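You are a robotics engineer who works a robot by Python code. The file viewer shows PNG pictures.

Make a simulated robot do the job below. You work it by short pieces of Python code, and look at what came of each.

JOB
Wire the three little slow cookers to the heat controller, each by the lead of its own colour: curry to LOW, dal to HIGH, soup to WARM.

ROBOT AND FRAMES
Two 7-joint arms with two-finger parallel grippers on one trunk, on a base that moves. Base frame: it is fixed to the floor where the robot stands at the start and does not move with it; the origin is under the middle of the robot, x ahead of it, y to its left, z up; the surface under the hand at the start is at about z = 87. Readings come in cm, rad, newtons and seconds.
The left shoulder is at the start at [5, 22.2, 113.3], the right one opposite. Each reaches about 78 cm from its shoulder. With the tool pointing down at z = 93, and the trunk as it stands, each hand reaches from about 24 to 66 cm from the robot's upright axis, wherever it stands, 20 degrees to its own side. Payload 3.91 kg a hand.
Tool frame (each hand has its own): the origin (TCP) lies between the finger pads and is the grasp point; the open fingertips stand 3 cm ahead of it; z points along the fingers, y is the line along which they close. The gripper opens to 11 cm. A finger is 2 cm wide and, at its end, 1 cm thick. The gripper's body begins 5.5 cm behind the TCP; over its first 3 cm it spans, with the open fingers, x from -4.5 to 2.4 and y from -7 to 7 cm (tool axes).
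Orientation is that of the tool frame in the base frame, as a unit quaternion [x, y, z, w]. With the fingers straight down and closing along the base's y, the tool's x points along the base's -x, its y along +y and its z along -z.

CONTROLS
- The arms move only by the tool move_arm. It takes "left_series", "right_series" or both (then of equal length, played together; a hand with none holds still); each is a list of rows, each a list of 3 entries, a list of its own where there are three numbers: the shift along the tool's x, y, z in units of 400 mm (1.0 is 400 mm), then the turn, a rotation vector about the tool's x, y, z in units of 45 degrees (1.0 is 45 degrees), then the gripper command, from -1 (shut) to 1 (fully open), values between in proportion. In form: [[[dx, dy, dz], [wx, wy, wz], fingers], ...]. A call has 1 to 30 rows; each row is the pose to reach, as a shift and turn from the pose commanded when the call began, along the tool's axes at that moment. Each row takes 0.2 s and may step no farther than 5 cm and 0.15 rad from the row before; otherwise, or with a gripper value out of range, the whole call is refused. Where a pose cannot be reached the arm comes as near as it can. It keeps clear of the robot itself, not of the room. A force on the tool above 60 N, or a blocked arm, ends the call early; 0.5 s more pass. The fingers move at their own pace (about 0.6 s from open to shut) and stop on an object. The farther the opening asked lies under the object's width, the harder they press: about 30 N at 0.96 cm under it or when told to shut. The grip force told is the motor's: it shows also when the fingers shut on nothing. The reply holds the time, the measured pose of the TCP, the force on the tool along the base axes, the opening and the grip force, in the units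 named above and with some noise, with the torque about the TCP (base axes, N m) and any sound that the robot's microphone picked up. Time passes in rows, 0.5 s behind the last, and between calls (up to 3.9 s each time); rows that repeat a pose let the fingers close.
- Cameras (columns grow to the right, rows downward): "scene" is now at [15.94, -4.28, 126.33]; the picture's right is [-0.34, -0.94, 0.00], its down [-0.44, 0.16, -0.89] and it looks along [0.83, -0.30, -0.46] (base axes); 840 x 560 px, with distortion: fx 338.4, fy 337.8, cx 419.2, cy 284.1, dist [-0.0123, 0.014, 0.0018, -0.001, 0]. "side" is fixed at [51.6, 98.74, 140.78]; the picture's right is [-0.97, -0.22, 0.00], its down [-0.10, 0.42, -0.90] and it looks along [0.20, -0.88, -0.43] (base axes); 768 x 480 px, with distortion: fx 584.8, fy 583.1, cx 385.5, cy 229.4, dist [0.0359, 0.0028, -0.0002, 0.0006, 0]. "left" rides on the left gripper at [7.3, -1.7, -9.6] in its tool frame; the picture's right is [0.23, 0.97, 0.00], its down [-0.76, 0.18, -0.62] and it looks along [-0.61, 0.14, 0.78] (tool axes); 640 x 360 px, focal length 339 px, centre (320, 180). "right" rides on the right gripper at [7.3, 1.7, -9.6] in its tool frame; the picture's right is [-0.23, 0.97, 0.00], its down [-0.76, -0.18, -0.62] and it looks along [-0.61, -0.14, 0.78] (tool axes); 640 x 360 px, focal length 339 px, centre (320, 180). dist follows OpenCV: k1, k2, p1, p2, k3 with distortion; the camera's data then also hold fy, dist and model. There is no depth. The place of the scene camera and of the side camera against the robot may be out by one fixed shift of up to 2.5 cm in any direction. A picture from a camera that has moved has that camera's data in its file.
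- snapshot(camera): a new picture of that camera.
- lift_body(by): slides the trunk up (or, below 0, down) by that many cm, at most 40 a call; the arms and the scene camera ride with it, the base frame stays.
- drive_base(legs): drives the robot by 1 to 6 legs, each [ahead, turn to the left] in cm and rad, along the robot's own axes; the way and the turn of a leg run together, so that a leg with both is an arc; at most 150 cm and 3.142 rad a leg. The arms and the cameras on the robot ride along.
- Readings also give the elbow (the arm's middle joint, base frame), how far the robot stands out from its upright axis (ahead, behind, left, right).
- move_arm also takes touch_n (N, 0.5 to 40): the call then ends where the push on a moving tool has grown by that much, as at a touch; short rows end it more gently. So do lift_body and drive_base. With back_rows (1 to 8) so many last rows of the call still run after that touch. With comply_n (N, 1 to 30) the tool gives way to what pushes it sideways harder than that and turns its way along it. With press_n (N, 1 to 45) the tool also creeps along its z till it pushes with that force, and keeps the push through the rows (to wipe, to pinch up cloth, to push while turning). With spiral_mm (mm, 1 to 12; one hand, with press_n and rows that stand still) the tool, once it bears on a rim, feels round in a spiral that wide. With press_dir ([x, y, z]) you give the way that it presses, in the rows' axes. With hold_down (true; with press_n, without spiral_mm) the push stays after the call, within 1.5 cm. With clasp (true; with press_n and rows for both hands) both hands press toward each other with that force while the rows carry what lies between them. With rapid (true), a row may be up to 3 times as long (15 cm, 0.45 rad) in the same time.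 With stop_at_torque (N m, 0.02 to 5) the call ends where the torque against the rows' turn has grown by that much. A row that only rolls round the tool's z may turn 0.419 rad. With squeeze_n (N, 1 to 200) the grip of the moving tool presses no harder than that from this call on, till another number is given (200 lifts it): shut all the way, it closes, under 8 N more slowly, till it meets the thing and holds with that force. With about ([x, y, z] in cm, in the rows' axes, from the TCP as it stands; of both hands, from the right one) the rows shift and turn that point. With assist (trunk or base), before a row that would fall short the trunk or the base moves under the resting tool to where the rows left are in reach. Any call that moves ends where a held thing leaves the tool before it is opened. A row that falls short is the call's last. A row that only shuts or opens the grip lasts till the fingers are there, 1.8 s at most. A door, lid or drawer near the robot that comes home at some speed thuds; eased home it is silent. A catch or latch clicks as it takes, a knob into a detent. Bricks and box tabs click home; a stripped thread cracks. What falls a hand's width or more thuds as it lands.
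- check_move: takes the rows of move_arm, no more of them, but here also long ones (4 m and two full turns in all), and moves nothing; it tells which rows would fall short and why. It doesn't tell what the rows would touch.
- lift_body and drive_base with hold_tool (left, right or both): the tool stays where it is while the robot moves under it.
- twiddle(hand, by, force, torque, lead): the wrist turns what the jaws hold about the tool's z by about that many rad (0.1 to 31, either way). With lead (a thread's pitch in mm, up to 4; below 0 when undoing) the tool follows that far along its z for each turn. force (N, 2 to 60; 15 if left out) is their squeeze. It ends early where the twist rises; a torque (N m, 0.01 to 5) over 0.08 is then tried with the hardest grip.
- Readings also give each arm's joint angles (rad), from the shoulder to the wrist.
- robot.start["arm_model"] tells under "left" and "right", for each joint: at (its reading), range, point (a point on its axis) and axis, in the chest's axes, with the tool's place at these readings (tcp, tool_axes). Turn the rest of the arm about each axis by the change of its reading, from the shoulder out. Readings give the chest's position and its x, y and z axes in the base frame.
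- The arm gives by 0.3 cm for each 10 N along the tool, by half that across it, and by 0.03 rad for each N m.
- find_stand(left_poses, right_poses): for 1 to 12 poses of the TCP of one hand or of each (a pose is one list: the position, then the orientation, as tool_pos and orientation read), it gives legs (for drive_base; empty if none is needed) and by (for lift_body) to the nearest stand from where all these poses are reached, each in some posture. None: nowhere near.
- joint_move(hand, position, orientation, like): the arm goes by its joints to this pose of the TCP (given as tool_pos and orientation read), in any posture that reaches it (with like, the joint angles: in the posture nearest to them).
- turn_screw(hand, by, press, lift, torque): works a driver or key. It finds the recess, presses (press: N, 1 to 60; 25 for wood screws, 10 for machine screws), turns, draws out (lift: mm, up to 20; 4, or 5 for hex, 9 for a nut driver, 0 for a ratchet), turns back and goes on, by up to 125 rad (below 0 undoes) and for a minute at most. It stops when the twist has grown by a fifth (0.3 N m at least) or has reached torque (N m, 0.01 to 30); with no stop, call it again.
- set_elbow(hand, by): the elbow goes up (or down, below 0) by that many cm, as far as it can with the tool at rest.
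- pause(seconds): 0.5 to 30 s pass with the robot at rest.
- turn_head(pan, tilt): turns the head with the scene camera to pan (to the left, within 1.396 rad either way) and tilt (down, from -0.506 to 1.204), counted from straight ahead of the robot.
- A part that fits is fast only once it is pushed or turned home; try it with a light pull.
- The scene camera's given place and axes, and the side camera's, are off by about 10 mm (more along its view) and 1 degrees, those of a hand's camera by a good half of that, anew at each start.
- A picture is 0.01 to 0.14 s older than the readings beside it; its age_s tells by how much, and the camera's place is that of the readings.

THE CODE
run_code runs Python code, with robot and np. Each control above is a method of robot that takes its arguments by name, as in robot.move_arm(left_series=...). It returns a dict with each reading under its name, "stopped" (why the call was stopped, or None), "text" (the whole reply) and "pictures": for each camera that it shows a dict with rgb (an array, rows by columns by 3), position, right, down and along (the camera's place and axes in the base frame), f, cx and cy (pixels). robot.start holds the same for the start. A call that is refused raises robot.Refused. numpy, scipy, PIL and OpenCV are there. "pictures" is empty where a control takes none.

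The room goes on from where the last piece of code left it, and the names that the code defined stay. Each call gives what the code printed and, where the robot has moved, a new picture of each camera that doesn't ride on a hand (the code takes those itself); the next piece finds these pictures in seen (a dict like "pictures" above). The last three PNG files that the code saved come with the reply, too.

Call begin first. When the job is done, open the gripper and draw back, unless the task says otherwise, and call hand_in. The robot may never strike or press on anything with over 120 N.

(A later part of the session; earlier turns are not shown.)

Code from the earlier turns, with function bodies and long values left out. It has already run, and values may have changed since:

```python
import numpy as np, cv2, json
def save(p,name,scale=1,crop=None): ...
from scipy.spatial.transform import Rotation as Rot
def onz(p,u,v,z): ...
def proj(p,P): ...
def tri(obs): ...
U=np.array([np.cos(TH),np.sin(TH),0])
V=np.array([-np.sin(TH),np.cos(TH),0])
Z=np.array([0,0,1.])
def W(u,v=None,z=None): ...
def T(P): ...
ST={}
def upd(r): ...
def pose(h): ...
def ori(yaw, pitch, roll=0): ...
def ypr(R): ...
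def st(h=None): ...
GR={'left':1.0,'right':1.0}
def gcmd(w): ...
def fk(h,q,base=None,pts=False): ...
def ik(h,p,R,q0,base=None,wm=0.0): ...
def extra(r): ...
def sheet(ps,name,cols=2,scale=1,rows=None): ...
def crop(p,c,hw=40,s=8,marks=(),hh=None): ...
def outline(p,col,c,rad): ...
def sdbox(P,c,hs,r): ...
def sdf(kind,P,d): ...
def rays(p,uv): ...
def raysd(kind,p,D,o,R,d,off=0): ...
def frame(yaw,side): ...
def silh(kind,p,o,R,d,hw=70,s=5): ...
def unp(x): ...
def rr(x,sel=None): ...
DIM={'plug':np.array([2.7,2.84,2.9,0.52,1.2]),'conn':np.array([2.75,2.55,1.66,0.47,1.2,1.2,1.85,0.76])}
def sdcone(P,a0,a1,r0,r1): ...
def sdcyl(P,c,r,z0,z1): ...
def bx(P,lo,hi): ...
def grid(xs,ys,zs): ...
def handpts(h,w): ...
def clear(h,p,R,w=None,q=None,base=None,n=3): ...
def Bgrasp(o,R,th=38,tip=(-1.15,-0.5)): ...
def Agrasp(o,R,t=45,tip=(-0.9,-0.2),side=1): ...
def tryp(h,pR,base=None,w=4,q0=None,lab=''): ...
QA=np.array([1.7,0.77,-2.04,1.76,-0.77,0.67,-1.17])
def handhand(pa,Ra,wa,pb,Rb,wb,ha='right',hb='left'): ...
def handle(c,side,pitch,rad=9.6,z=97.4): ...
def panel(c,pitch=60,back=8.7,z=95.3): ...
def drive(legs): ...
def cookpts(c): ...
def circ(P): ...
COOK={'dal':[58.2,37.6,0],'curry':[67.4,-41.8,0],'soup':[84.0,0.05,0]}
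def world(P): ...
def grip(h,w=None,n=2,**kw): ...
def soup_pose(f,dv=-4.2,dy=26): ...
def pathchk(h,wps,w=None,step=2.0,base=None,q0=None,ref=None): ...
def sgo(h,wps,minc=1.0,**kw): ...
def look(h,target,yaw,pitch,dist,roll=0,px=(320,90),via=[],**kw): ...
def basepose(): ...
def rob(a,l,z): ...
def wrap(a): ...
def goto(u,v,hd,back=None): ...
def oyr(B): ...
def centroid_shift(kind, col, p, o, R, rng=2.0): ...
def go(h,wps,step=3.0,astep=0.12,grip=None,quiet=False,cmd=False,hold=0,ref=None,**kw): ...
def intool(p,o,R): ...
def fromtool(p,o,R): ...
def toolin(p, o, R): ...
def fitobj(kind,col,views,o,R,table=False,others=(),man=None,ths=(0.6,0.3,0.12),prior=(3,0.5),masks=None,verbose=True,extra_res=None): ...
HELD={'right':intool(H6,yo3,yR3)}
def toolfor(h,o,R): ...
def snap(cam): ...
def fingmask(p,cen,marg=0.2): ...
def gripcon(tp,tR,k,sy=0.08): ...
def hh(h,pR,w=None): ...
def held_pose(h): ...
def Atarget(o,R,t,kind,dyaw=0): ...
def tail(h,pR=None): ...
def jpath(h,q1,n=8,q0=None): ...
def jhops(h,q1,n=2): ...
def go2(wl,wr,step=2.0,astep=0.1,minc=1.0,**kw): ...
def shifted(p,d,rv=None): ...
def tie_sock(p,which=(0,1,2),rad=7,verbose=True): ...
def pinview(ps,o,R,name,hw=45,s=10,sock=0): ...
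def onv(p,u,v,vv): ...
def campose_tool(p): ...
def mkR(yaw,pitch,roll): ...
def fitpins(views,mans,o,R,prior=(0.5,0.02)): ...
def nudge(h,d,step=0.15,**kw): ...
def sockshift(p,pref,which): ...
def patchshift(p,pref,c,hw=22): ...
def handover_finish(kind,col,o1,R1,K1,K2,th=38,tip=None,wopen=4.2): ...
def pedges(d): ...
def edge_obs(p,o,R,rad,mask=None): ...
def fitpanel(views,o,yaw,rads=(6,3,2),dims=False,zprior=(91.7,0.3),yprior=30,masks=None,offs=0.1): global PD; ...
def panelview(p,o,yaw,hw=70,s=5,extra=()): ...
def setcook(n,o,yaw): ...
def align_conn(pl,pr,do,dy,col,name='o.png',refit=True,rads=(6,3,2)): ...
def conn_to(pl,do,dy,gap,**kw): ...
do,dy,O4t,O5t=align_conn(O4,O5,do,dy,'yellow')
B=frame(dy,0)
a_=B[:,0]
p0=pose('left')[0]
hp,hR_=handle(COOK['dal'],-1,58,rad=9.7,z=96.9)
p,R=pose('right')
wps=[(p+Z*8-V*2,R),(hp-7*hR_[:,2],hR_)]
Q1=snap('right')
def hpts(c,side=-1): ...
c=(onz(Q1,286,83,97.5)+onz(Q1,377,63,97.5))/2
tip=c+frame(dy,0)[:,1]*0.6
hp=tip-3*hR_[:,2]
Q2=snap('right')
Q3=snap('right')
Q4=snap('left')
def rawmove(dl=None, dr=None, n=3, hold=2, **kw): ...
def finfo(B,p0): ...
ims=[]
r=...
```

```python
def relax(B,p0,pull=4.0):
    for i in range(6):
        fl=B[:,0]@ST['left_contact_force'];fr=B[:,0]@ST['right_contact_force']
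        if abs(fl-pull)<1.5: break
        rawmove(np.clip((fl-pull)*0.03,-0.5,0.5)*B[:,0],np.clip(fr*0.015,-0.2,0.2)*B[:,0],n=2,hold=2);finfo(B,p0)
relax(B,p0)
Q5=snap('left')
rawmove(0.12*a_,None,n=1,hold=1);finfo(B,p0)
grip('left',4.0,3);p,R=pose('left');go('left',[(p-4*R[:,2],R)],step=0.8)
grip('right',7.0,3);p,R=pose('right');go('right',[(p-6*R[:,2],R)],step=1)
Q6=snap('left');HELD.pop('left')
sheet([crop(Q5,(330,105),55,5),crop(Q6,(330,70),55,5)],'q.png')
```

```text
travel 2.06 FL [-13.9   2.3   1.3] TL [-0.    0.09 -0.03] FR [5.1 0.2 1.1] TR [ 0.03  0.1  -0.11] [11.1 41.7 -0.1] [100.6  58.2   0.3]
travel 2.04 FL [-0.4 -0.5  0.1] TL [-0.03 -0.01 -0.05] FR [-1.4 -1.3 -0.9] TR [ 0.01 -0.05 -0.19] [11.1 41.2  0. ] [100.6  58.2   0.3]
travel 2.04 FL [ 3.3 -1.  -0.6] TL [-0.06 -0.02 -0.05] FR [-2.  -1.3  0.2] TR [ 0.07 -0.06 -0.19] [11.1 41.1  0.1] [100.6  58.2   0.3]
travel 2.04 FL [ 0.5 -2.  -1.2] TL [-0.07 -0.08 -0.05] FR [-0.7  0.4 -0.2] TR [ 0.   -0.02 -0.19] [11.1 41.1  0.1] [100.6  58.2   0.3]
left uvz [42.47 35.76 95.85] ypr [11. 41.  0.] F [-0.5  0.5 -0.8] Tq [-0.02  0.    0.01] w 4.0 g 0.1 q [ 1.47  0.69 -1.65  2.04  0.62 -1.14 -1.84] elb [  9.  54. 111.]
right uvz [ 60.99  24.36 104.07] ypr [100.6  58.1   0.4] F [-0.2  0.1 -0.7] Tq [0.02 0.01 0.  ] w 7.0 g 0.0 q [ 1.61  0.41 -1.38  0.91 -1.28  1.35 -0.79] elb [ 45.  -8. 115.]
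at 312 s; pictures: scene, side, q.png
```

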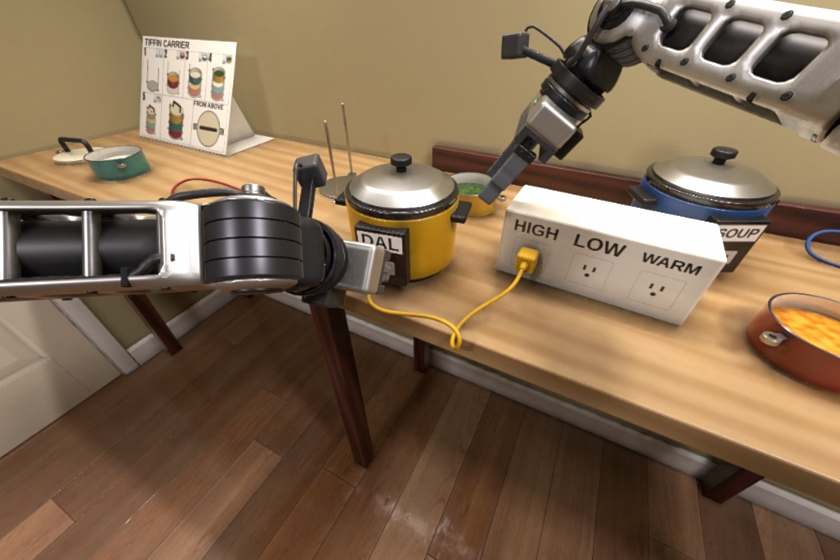

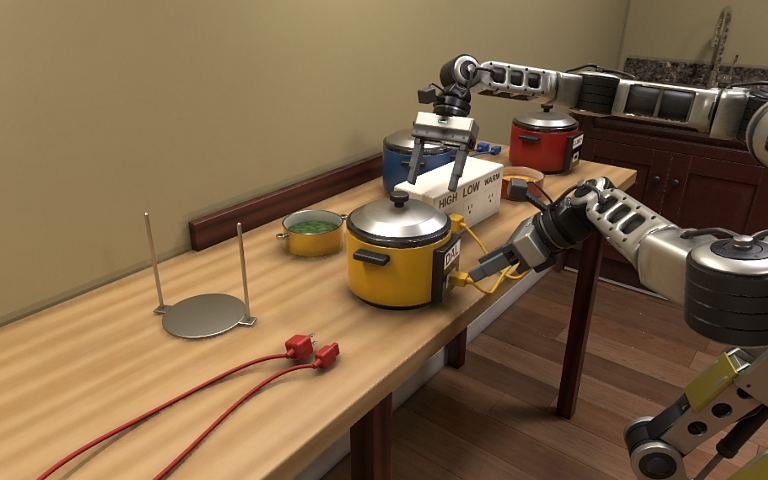

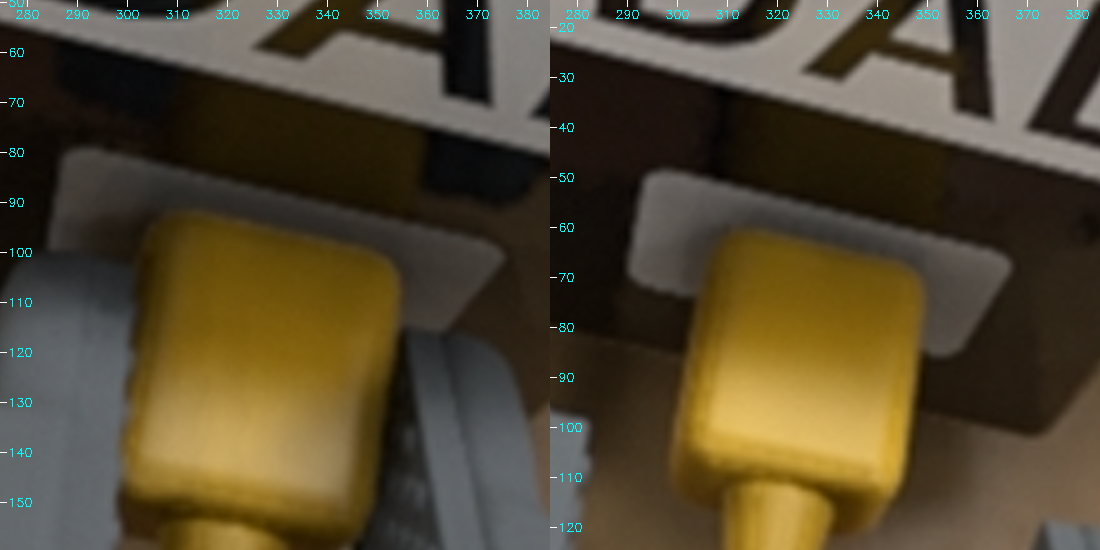

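```python
def presspose(u,v,yaw,pitch,z=98.0):
    R=ori(yaw,pitch);tip=W(u,v,z)+Z*np.cos(np.radians(pitch));return tip-3*R[:,2],R
pp=presspose(66.5,12.5,80,62)
po=W(60.9,18.2,91.95);pb,Rb=Bgrasp(po,frame(0,0))
print(handhand(*pp,0.0,pb,Rb,4))
p,R=pose('right');sgo('right',[(p+Z*2-V*4,R),(pp[0]+Z*4,pp[1])],grip=-1.0,step=2)
p,R=pose('left');sgo('left',[(p+Z*8-U*1,R),(pb-7*Rb[:,2]+Z*3,Rb),(pb-5*Rb[:,2],Rb)],grip=gcmd(4.6),step=2)
robot.pause(seconds=0.5);R1_=snap('left')
o,R=fitobj('plug','yellow',[R1_],po,frame(0,0),prior=(0.6,0.03),extra_res=lambda a,B:np.array([(a[2]-91.95)/0.05]),ths=(0.7,0.4,0.15))
t=tie_sock(R1_,(1,2),rad=10)
sheet([silh('plug',R1_,o,R,DIM['plug'],70,5)],'r.png',1)
```

```text
(np.float64(8.35), np.float64(6.86))
path right err 0.00 margin 0.67 [(3.8, 'ctrl:fin'), (5.3, 'dal:fin'), (8.5, 'soup:body'), (8.8, 'soup:fin')] qend [ 1.69  0.74 -1.5   1.13 -1.3   1.32 -0.54]
right uvz [ 66.3   11.27 105.12] ypr [80.2 62.3 -0. ] F [ 0.8 -0.2 -0.2] Tq [-0.01 -0.02 -0.03] w 0.02 g 23.5 q [ 1.66  0.74 -1.44  1.12 -1.35  1.35 -0.54] elb [ 45. -18. 116.]
path left err 0.00 margin 0.42 [(3.3, 'dal:fin'), (4.7, 'ctrl:fin'), (6.6, 'table:fin'), (7.1, 'dal:body')] qend [ 1.43  0.08 -1.61  1.56  0.59 -1.1  -1.9 ]
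left uvz [53.21 18.16 96.19] ypr [ 0.2 37.9 -0.3] F [-0.2  0.5  0.2] Tq [-0.   -0.01  0.01] w 4.61 g 0.2 q [ 1.46  0.08 -1.65  1.56  0.61 -1.08 -1.87] elb [ 22.  41. 110.]
plug at [60.96 18.33 91.95] yaw/pitch/roll [-2.7  1.  -0. ] n 143 rms 0.054 off []
tie [3, 4, 5, 6, 7, 8] shift [-0.22 -0.45 -0.16] rot [-0.24 -0.01  1.46] px 0.04
at 319 s; pictures: scene, side, r.png
```

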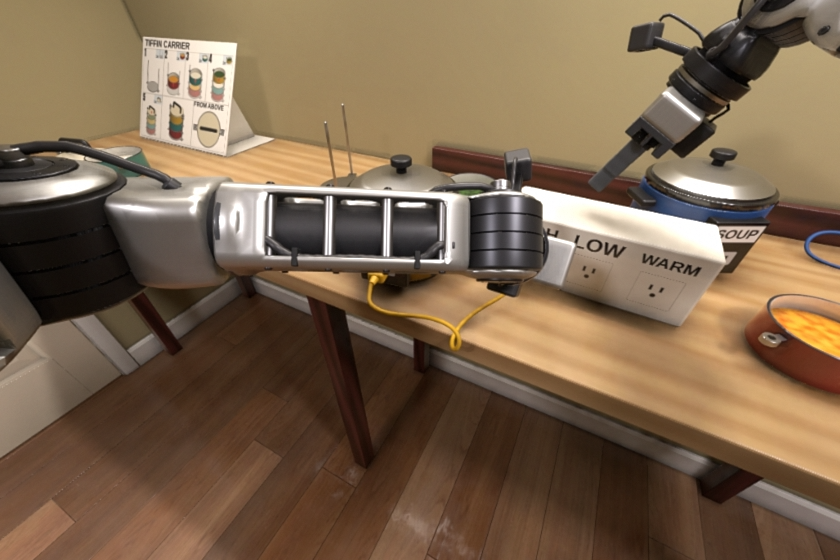

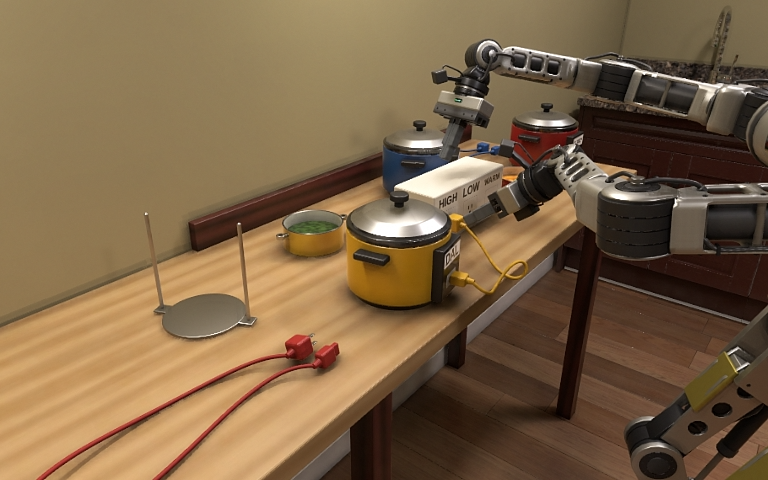

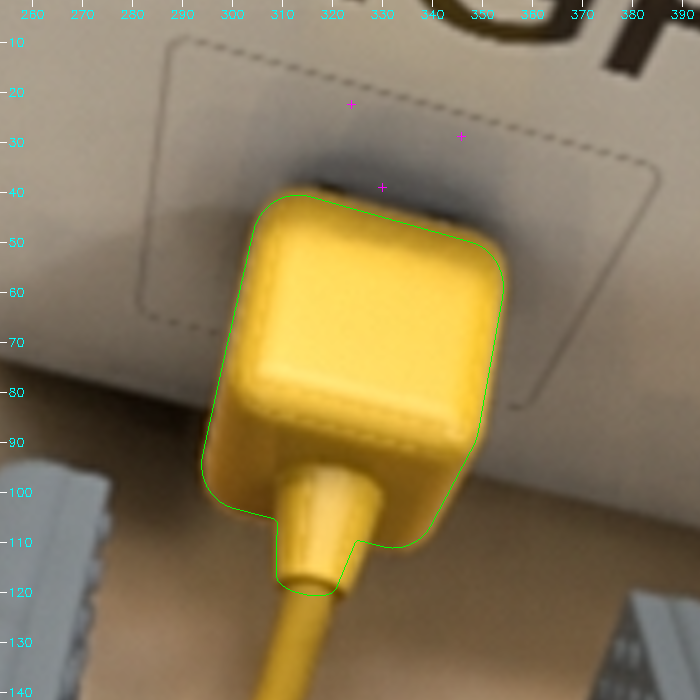

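```python
B=frame(-1.8,0);pb,Rb=Bgrasp(o,B,38,(-1.3,-0.5))
r=go('left',[(pb,Rb)],ref=campose_tool(R1_),step=0.7,touch_n=3);assert not r['stopped']
grip('left',None,3);st('left')
def pressdown(F=18,down=5.0):
    p,R=pose('right');r=go('right',[(p-Z*down,R)],step=0.3,touch_n=4,quiet=True);st('right')
    assert r['stopped']
    for i in range(6):
        f=ST['right_contact_force'][2]
        if f>F-2: break
        rawmove(None,-Z*min(0.35,(F-f)*0.025),n=2,hold=2);print('Fz',ST['right_contact_force'][2],end='; ')
    st('right')
pressdown()
```

```text
left uvz [57.3  18.49 93.23] ypr [-1.4 37.9  0.2] F [-0.6 -0.1  0. ] Tq [-0.01  0.03  0.01] w 4.61 g 0.1 q [ 1.41 -0.   -1.68  1.32  0.61 -0.91 -1.96] elb [ 22.  39. 109.]
left uvz [57.28 18.45 93.24] ypr [-1.8 37.9  0.3] F [-0.2 -0.6  0.7] Tq [ 0.03 -0.03  0.03] w 2.7 g 29.7 q [ 1.41  0.   -1.68  1.32  0.61 -0.91 -1.96] elb [ 22.  39. 109.]
>> stopped in row 14 (right hand): the force on the tool changed by as much as was asked; the commanded pose now lies on the row's line, as far along as the tool got ["stopped in row 14 (right hand): the force on the tool changed by as much as was asked; the commanded pose now lies on the row's line, as far along as the tool got"]
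right uvz [ 66.5   11.13 101.64] ypr [80.3 62.2 -0.1] F [0.1 1.4 0.2] Tq [ 0.02 -0.05  0.03] w 0.02 g 22.8 q [ 1.59  0.75 -1.45  1.14 -1.36  1.28 -0.55] elb [ 45. -18. 115.]
Fz 6.4; Fz 10.9; Fz 13.6; Fz 15.5; Fz 14.7; Fz 17.4; right uvz [ 66.34  11.14 101.65] ypr [80.2 61.3  0.2] F [-0.4 -2.3 17.4] Tq [ 0.02 -0.02 -0.01] w 0.02 g 23.6 q [ 1.58  0.76 -1.44  1.15 -1.36  1.27 -0.56] elb [ 45. -18. 115.]
at 332 s; pictures: scene, side
```

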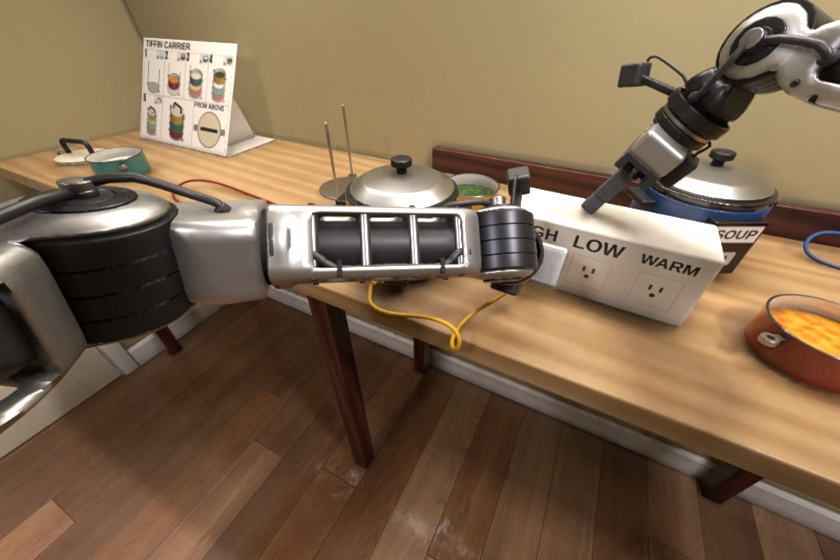

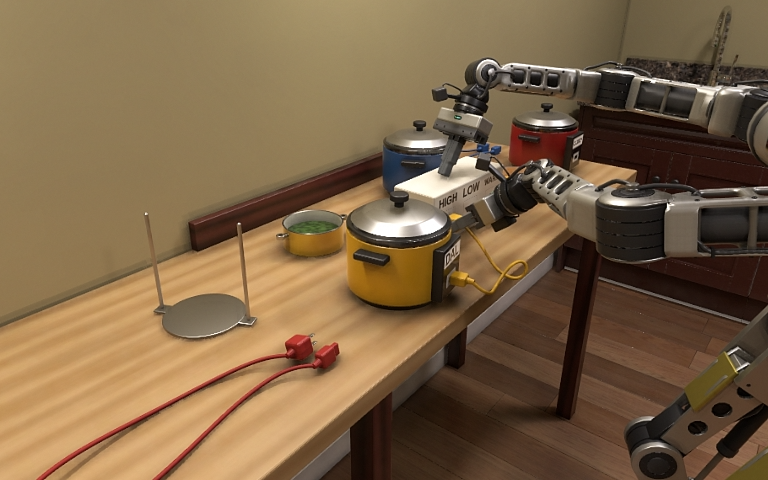

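```python
def pushhome(B,fmax=28,n=10,d=0.27,dr=None,name='q.png'):
    p0=pose('left')[0];ims=[crop(snap('left'),(330,100),55,4)];snapd=False
    for i in range(n):
        f=B.T@ST['left_contact_force'];lat=np.clip(f[1:]*0.012,-0.06,0.06)
        r=rawmove(B@np.r_[d,lat],dr);finfo(B,p0)
        ims.append(crop(snap('left'),(330,100),55,4))
        f=-B[:,0]@ST['left_contact_force']
        if snapd and f>17: break
        if 'heard' in r['text']: snapd=True
        if f>fmax: break
    sheet([ims[0]]+ims[1:][-3:],name,4);return p0
p0=pushhome(B)
```

```text
travel 0.00 FL [-3.   0.5  0.3] TL [0.   0.06 0.05] FR [ 0.4 -1.9 16.6] TR [ 0.02 -0.04  0.02] [-1.7 38.   0.2] [80.1 61.3  0.3]
travel 0.01 FL [-11.    2.9   0.9] TL [0.04 0.18 0.06] FR [ 2.5 -0.9 16.2] TR [ 0.01 -0.05 -0.04] [-1.6 38.4  0.3] [80.1 61.4  0.4]
travel 0.25 FL [-12.    0.2  -0.2] TL [0.02 0.25 0.06] FR [ 2.6 -2.2 15.1] TR [ 0.04 -0.08  0.02] [-1.8 38.5  0.3] [80.  61.3  0.5]
>> None ['heard: snap']
travel 0.47 FL [-15.    2.    0.3] TL [0.03 0.2  0.14] FR [ 2.3 -1.3 15.7] TR [ 0.02 -0.09 -0.02] [-1.4 38.3  0.2] [80.  61.4  0.4]
travel 0.57 FL [-18.8   1.8  -0.2] TL [ 0.08  0.11 -0.02] FR [ 4.2 -1.2 15.4] TR [ 0.03 -0.13  0.  ] [-1.7 38.3  0.3] [79.9 61.2  0.6]
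at 337 s; pictures: scene, side, q.png
```

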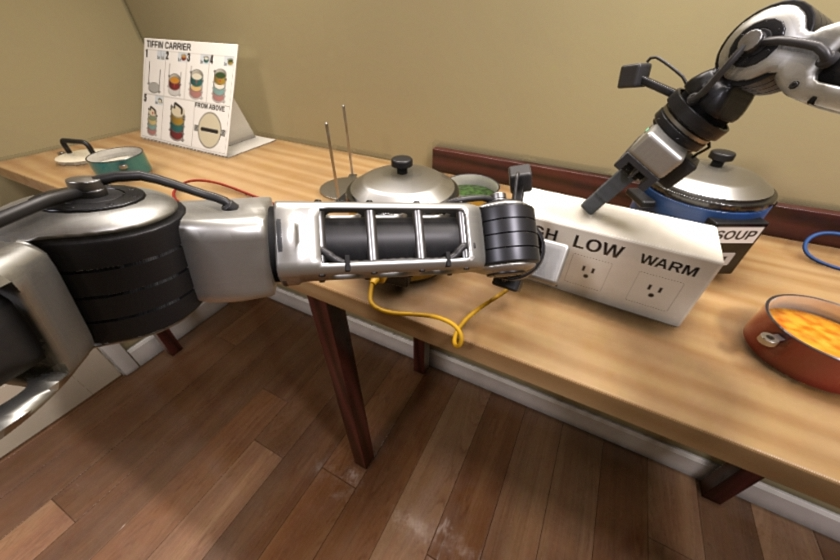

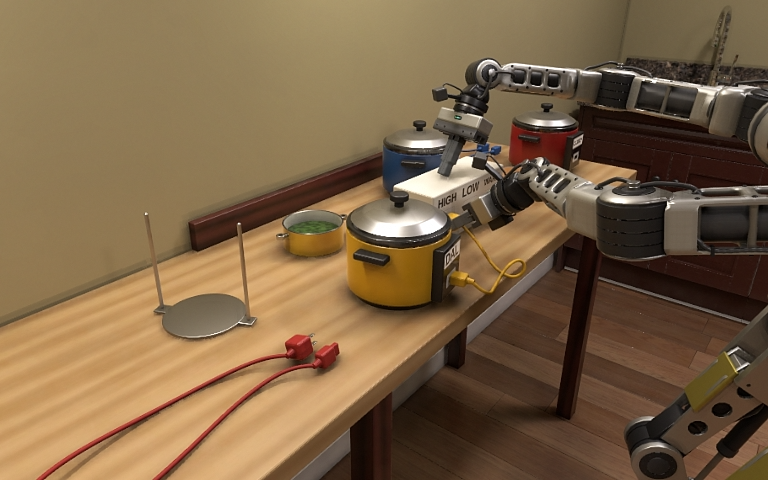

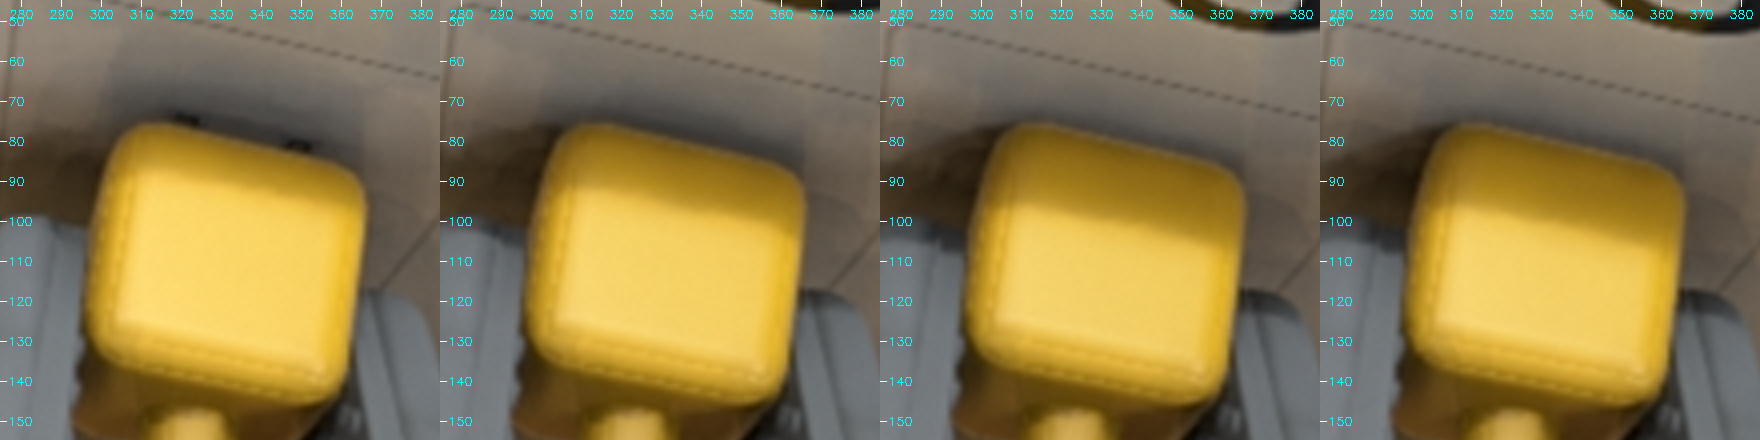

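```python
rawmove(0.22*B[:,0],None);finfo(B,p0);Q5=snap('left')
def relax(B,p0,pull=4.0,right=True):
    for i in range(6):
        fl=B[:,0]@ST['left_contact_force'];fr=B[:,0]@ST['right_contact_force']
        if abs(fl-pull)<1.5: break
        rawmove(np.clip((fl-pull)*0.03,-0.5,0.5)*B[:,0],np.clip(fr*0.015,-0.2,0.2)*B[:,0] if right else None,n=2,hold=2);finfo(B,p0)
def release_left(B,w=4.2,back=4):
    rawmove(0.12*B[:,0],None,n=1,hold=1)
    grip('left',w,3);p,R=pose('left');go('left',[(p-back*R[:,2],R)],step=0.8);HELD.pop('left',None)
relax(B,p0,right=False);Q6=snap('left')
release_left(B)
p,R=pose('right');go('right',[(p+Z*6,R)],step=1)
Q7=snap('left')
sheet([crop(Q5,(330,100),55,4),crop(Q6,(330,100),55,4),crop(Q7,(330,70),55,4)],'q.png',3)
```

```text
travel 0.75 FL [-20.7   3.1   0.3] TL [ 0.08  0.2  -0.11] FR [ 5.4 -0.3 14.7] TR [ 0.06 -0.12  0.  ] [-1.9 38.4  0.2] [79.9 61.3  0.8]
travel 0.74 FL [-8.7  2.6 -0.2] TL [ 0.08  0.23 -0.13] FR [ 3.7 -1.3 15.1] TR [ 0.07 -0.08  0.01] [-1.9 38.2  0. ] [79.9 61.3  0.6]
travel 0.72 FL [3.8 2.2 0.7] TL [ 0.04  0.15 -0.04] FR [ 2.3 -2.1 18.1] TR [ 0.01 -0.03 -0.06] [-1.8 38.   0.1] [80.  61.3  0.2]
left uvz [55.09 18.41 95.67] ypr [-1.8 37.9  0. ] F [-0.3 -0.3  0.1] Tq [ 0.03  0.05 -0.02] w 4.19 g 0.1 q [ 1.45  0.06 -1.66  1.47  0.62 -0.99 -1.93] elb [ 22.  41. 110.]
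right uvz [ 66.46  11.37 106.61] ypr [80.2 62.1 -0.2] F [ 0.7  1.  -0.3] Tq [ 0.04 -0.01 -0.01] w 0.02 g 23.5 q [ 1.68  0.72 -1.42  1.09 -1.35  1.38 -0.54] elb [ 45. -17. 117.]
at 345 s; pictures: scene, side, q.png
```

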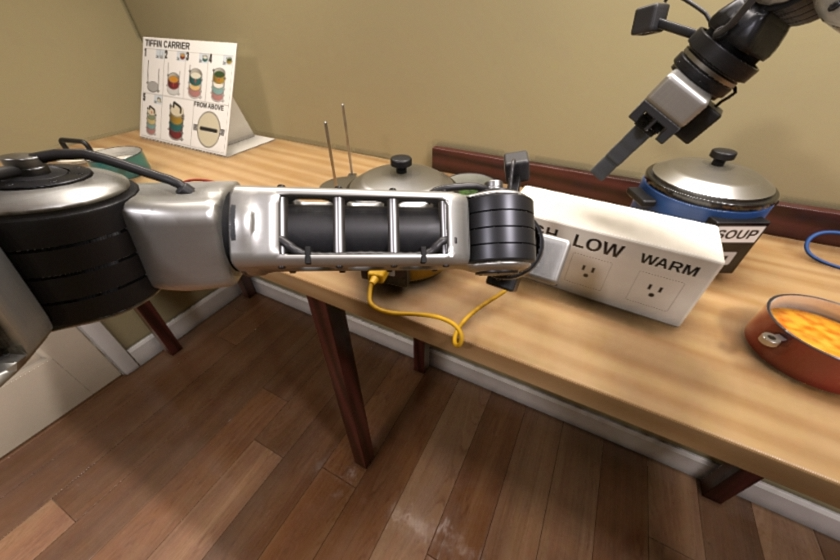

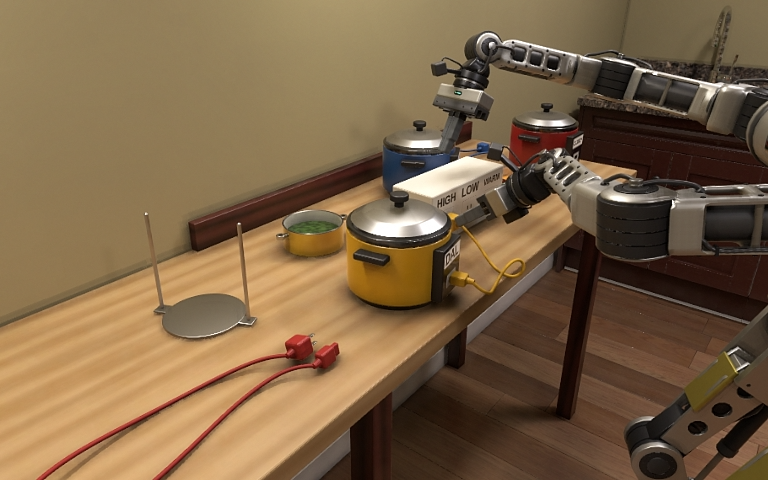

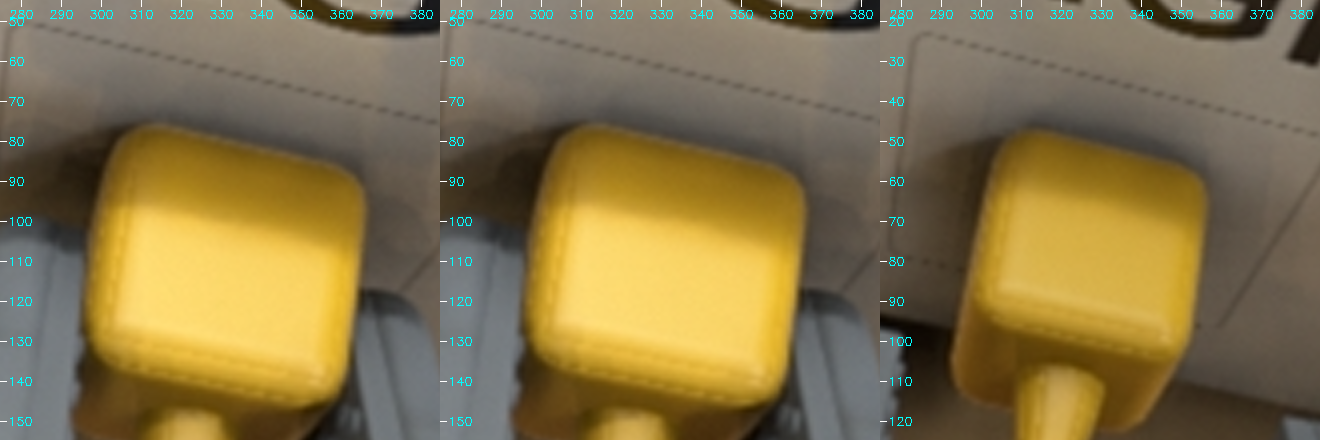

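```python
p,R=pose('left');sgo('left',[(p+Z*8-U*2,R),(rob(48,16,118),ori(27,42))],step=2.5)
p,R=pose('right');sgo('right',[(p+Z*6,R),(rob(47,-18,118),ori(105,45))],step=2.5,grip=gcmd(7))
COOK['curry']=[68.3,-41.6,0]
bo,bR=W(87.7,-44.5,88.5),frame(-86,1)
def scan(targets,us,vs,hds,zs=(113.5,),top=8):
    out=[]
    for u in us:
     for v in vs:
      for hd in hds:
       for z in zs:
        b=(u,v,hd,z);ms=[];cs=[]
        for h,pR,w,q0 in targets:
            q,e,m=ik(h,*pR,q0,b)
            if e>0.2: ms=None;break
            ms.append(min(m,q[3]-0.45));cs.append(min(d for d,k in clear(h,*pR,w,q,b,30) if k.split(':')[1] in('fore','upper')))
        if ms: out.append((round(min(ms),2),round(min(cs),1),b))
    out.sort(key=lambda a:-min(a[0],a[1]/8))
    for o in out[:top]: print(o)
for t in(30,40):
    print(t,clear('right',*Agrasp(bo,bR,t),3.9))
    scan([('right',Agrasp(bo,bR,t),3.9,QA)],(14,20,28),(-25,-45,-65,-80),(0,25,50),top=10)
```

```text
path left err 0.00 margin 0.46 [(3.4, 'ctrl:fin'), (6.1, 'dal:fin'), (6.3, 'dal:body'), (7.4, 'table:fin')] qend [ 2.1   0.82 -1.58  2.05  1.28 -1.46 -1.9 ]
left uvz [ 36.43  42.13 118.07] ypr [26.6 42.1 -0. ] F [-0.4  0.6  0.2] Tq [-0.04 -0.02 -0.01] w 4.19 g 0.1 q [ 1.88  0.81 -1.33  2.04  1.19 -1.59 -1.97] elb [  4.  55. 121.]
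path right err 0.00 margin 0.56 [(7.3, 'ctrl:fin'), (10.7, 'soup:fin'), (11.0, 'soup:body'), (13.2, 'ctrl:body')] qend [ 1.84  0.98 -1.37  1.6  -0.92  1.35 -0.63]
right uvz [ 50.99  11.28 117.97] ypr [105.1  45.4   0. ] F [ 0.6 -0.7  0.5] Tq [-0.   -0.01 -0.03] w 7.06 g 0.0 q [ 1.74  0.96 -1.21  1.6  -1.    1.42 -0.58] elb [ 43. -25. 118.]
30 [(0.7, 'table:fin'), (1.9, 'splash:body'), (4.5, 'wall:body')]
(np.float64(0.88), 6.6, (20, -45, 50, 113.5))
(np.float64(0.87), 6.6, (28, -45, 25, 113.5))
(np.float64(0.99), 6.6, (28, -65, 50, 113.5))
(np.float64(0.76), 6.6, (28, -45, 50, 113.5))
(np.float64(0.73), 6.6, (28, -25, 25, 113.5))
(np.float64(0.64), 6.6, (20, -25, 50, 113.5))
(np.float64(0.59), 6.6, (20, -65, 50, 113.5))
(np.float64(0.53), 6.6, (28, -25, 50, 113.5))
(np.float64(0.47), 6.6, (28, -80, 50, 113.5))
(np.float64(0.45), 6.6, (14, -45, 50, 113.5))
40 [(0.6, 'table:fin'), (1.7, 'splash:body'), (4.4, 'wall:body')]
(np.float64(0.84), 6.4, (20, -45, 50, 113.5))
(np.float64(0.93), 6.4, (28, -45, 25, 113.5))
(np.float64(0.8), 6.4, (28, -45, 50, 113.5))
(np.float64(0.98), 6.4, (28, -65, 50, 113.5))
(np.float64(0.75), 6.4, (28, -25, 25, 113.5))
(np.float64(0.64), 6.4, (20, -65, 50, 113.5))
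(np.float64(0.6), 6.4, (28, -80, 50, 113.5))
(np.float64(0.56), 6.4, (28, -25, 50, 113.5))
(np.float64(0.51), 6.4, (28, -65, 25, 113.5))
(np.float64(0.5), 6.4, (20, -25, 50, 113.5))
at 352 s; pictures: scene, side
```

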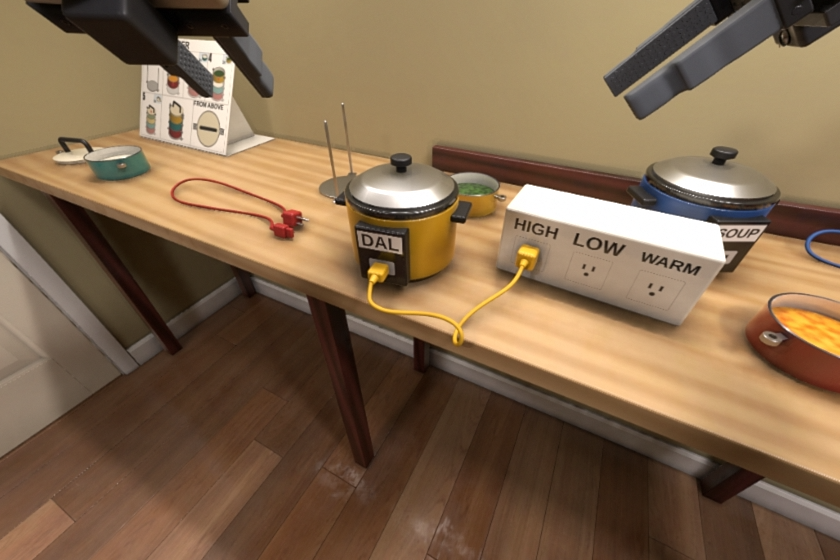

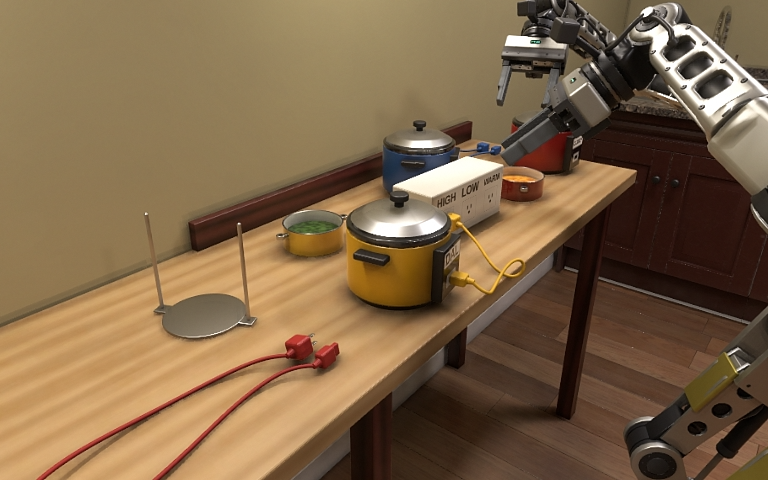

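```python
hd=basepose()[2]
sgo('right',[(rob(36,-22,112),ori(hd+85,50))])
robot.pause(seconds=0.5);T1=snap('right');save(T1,'t.png',2,(0,0,640,260))
upd(robot.turn_head(pan=0,tilt=1.2));T2=snap('scene');upd(robot.turn_head(pan=0,tilt=0.7));save(T2,'t2.png')
```

```text
path right err 0.00 margin 0.50 [(17.3, 'ctrl:fin'), (17.6, 'ctrl:body'), (21.8, 'curry:fore'), (21.8, 'curry:upper')] qend [ 1.71  1.32 -1.28  2.01 -0.89  1.41 -0.7 ]
right uvz [ 43.22   2.49 112.01] ypr [112.   49.4   0.2] F [-0.6  0.2  1.1] Tq [0.02 0.02 0.02] w 7.06 g 0.0 q [ 1.61  1.33 -1.16  2.02 -0.9   1.42 -0.68] elb [ 37. -33. 115.]
at 357 s; pictures: scene, side, t.png, t2.png
```

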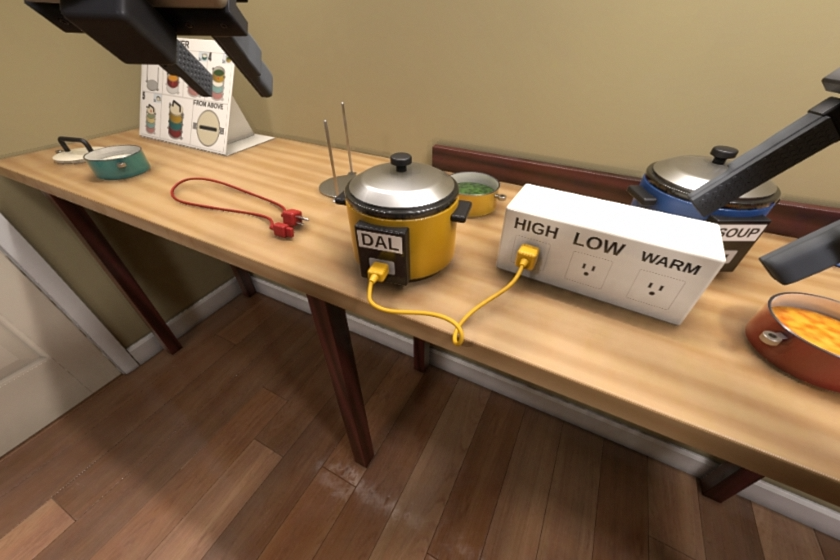

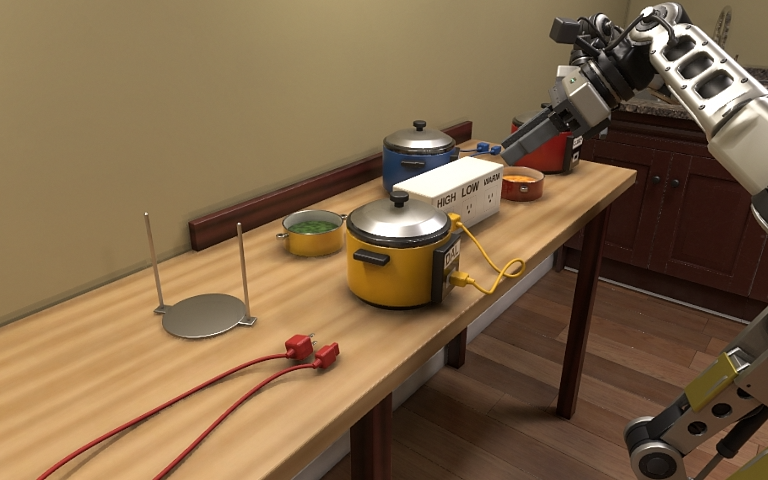

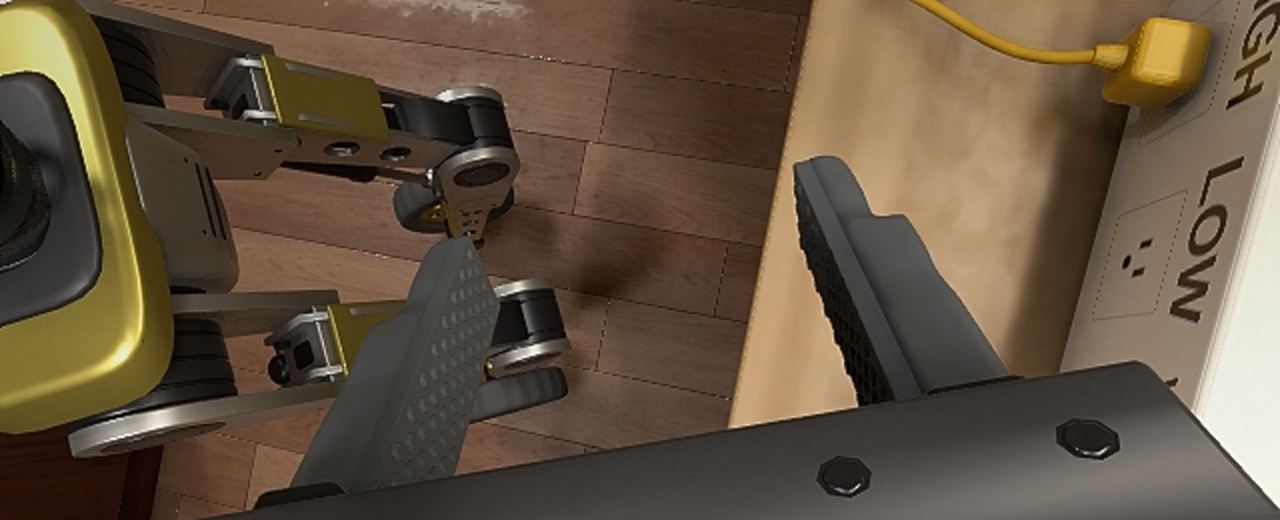

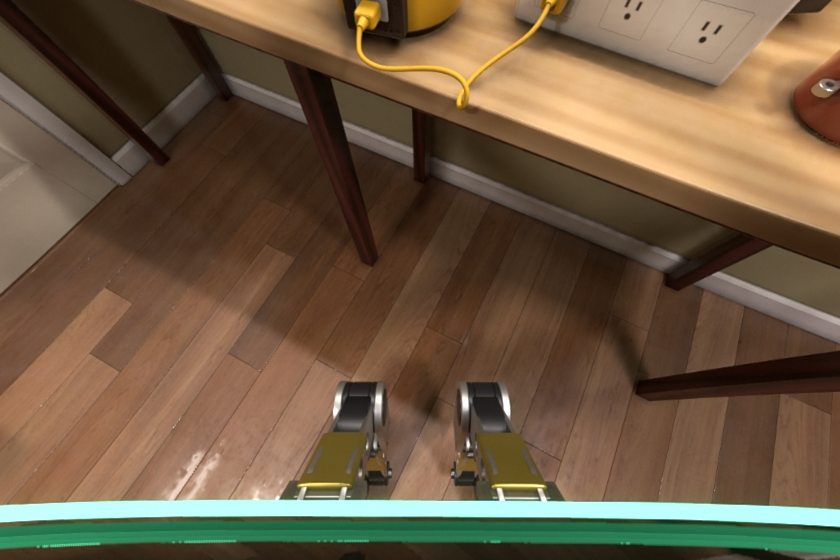

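```python
def relb(P):
    u,v,hd=basepose();t=T(P)-[u,v,0];return (t@Rot.from_euler('z',hd,degrees=True).as_matrix()).round(1)
P,e=tri([(T2,485,384),(T1,282,158)]);print('right knee front',relb(P),e)
P,e=tri([(T2,361,384),(T1,254,62)]);print('left knee front',relb(P),e)
print('knee outer',relb(onz(T2,511,398,45)),'wheel',relb(onz(T1,283,192,12)),'hip',relb(onz(T1,84,180,84)),relb(onz(T1,35,225,78)),relb(onz(T1,118,135,70)))
scan([('right',Agrasp(bo,bR,40),3.9,QA)],(16,18,20),(-32,-38,-44),(35,45,55),top=12)
```

```text
right knee front [ 18.1 -13.   45.3] [1.27, 1.27]
left knee front [17.7 13.1 42.7] [0.51, 0.51]
knee outer [ 14.4 -19.3  45. ] wheel [  8.3 -18.8  12. ] hip [  1.1 -12.7  84. ] [-14.7 -15.6  78. ] [-2.9 -3.2 70. ]
(np.float64(0.87), 6.4, (20, -44, 55, 113.5))
(np.float64(0.78), 6.4, (20, -38, 55, 113.5))
(np.float64(0.78), 6.4, (20, -44, 45, 113.5))
(np.float64(0.76), 6.4, (18, -44, 55, 113.5))
(np.float64(0.75), 6.4, (20, -38, 45, 113.5))
(np.float64(0.71), 6.4, (20, -32, 55, 113.5))
(np.float64(0.69), 6.4, (18, -38, 55, 113.5))
(np.float64(0.66), 6.4, (20, -32, 45, 113.5))
(np.float64(0.65), 6.4, (18, -44, 45, 113.5))
(np.float64(0.62), 6.4, (16, -44, 55, 113.5))
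(np.float64(0.62), 6.4, (20, -44, 35, 113.5))
(np.float64(0.61), 6.4, (18, -38, 45, 113.5))
at 357 s; pictures: none, as the robot has not moved
```

```python
def plan_legs(u,v,hd,back):
    u0,v0,h0=basepose();d=np.hypot(u-u0,v-v0);a=np.degrees(np.arctan2(v-v0,u-u0))
    if back: a+=180
    a=h0+wrap(a-h0);h1=a+wrap(hd-a)
    return [(u0,v0,h) for h in np.linspace(h0,a,10)]+[(u0+(u-u0)*s,v0+(v-v0)*s,a) for s in np.linspace(0,1,10)]+[(u,v,h) for h in np.linspace(a,h1,12)]
def sweep(u,v,hd,back):
    best={};z=ST['chest position'][2];leg=99
    for b in plan_legs(u,v,hd,back):
        b=(*b,z)
        for h in('left','right'):
            q=np.array(ST[h+'_joint angles']);p,R=fk(h,q,b)
            for d,k in clear(h,p,R,None,q,b,3): best[h+' '+k]=min(best.get(h+' '+k,99),d)
        Rb_=Rot.from_euler('z',b[2],degrees=True).as_matrix()
        for L in((50.5,-48.2),(50.5,40.5)):
            leg=min(leg,float(bx(((np.array([*L,0])-[b[0],b[1],0])@Rb_)[None],[-29.3,-21,-1],[19,21,1])[0])-3)
    r=sorted((d,k) for k,d in best.items())[:3];print('sweep',r,'legs %.1f'%leg);return min(r[0][0],leg)
def sgoto(u,v,hd,back=False,minc=3):
    assert sweep(u,v,hd,back)>=minc,'sweep not clear'
    r=goto(u,v,hd,back);assert not r['stopped'];return r
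hd=basepose()[2]
sgo('right',[(rob(44,-20,123),ori(hd+80,45))])
sgoto(19,-37,50);st()
```

```text
path right err 0.00 margin 0.52 [(18.2, 'ctrl:fin'), (18.5, 'ctrl:body'), (22.1, 'curry:fore'), (22.1, 'curry:upper')] qend [ 1.99  1.01 -1.39  1.56 -0.81  1.49 -0.64]
right uvz [ 49.25   7.75 123.09] ypr [107.7  45.3   0.1] F [-0.4 -0.3  0.4] Tq [-0.   -0.01 -0.03] w 7.06 g 0.0 q [ 1.8   0.97 -1.11  1.56 -0.93  1.58 -0.56] elb [ 42. -25. 119.]
sweep [(8.2, 'right curry:upper'), (8.3, 'right curry:fore'), (8.4, 'left curry:upper')] legs 2.1
Traceback (most recent call last):
  File "code87", line 23, in <module>
    sgoto(19,-37,50);st()
    ~~~~~^^^^^^^^^^^
  File "code87", line 19, in sgoto
    assert sweep(u,v,hd,back)>=minc,'sweep not clear'
           ^^^^^^^^^^^^^^^^^^^^^^^^
AssertionError: sweep not clear
at 358 s; pictures: scene, side
```

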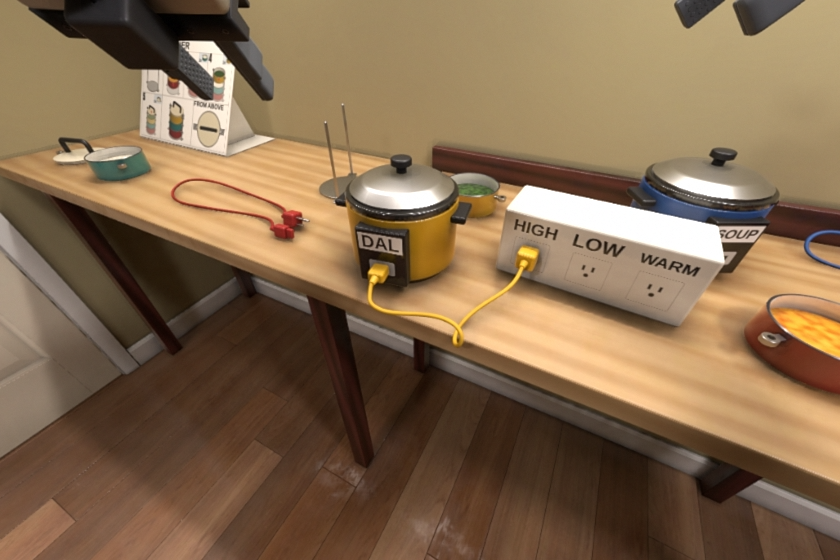

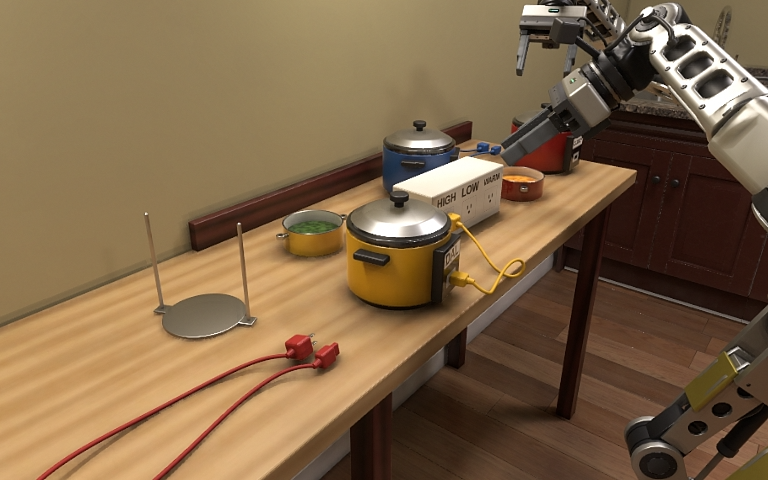

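```python
sgoto(11,-46.5,50)
u,v,hd=basepose();d=12.4
sgoto(u+d*np.cos(np.radians(hd)),v+d*np.sin(np.radians(hd)),hd);st()
upd(robot.turn_head(pan=-0.7,tilt=0.6));
pa,Ra=Agrasp(bo,bR,40)
pathchk('right',[(W(80,-48,118),ori(94,45)),(pa-9*Ra[:,2]+Z*2-U*1,Ra),(pa,Ra)],w=4)
```

```text
sweep [(10.6, 'left curry:fin'), (10.6, 'left curry:fore'), (10.6, 'left curry:upper')] legs 8.5
base [ 10.8 -46.8  46.6]
sweep [(10.0, 'right curry:upper'), (10.3, 'right curry:fore'), (20.6, 'right curry:body')] legs 5.8
base [ 19.4 -37.9  46.8]
left uvz [ 40.52   8.56 118.09] ypr [46.5 42.2 -0.2] F [-0.1  0.9  0.2] Tq [-0.    0.05  0.03] w 4.19 g 0.0 q [ 1.88  0.8  -1.33  2.04  1.19 -1.6  -1.96] elb [  6.  10. 121.]
right uvz [ 64.05 -19.28 122.99] ypr [126.7  45.2  -0.3] F [-0.4  0.8  0.1] Tq [ 0.   -0.03  0.04] w 7.06 g 0.1 q [ 1.79  0.98 -1.11  1.56 -0.93  1.58 -0.56] elb [ 68. -53. 119.]
base uv [ 19.4 -37.9] hd 46.8 chest z 114.2 out [51.1, 29.3, 48.7, 52.7] t 372.6
path right err 0.01 margin 0.32 [(0.6, 'table:fin'), (1.7, 'splash:body'), (4.4, 'wall:body'), (4.8, 'table:body')] qend [ 0.46  1.51 -0.7   1.15 -0.8   1.16 -1.46]
at 374 s; pictures: scene, side
```

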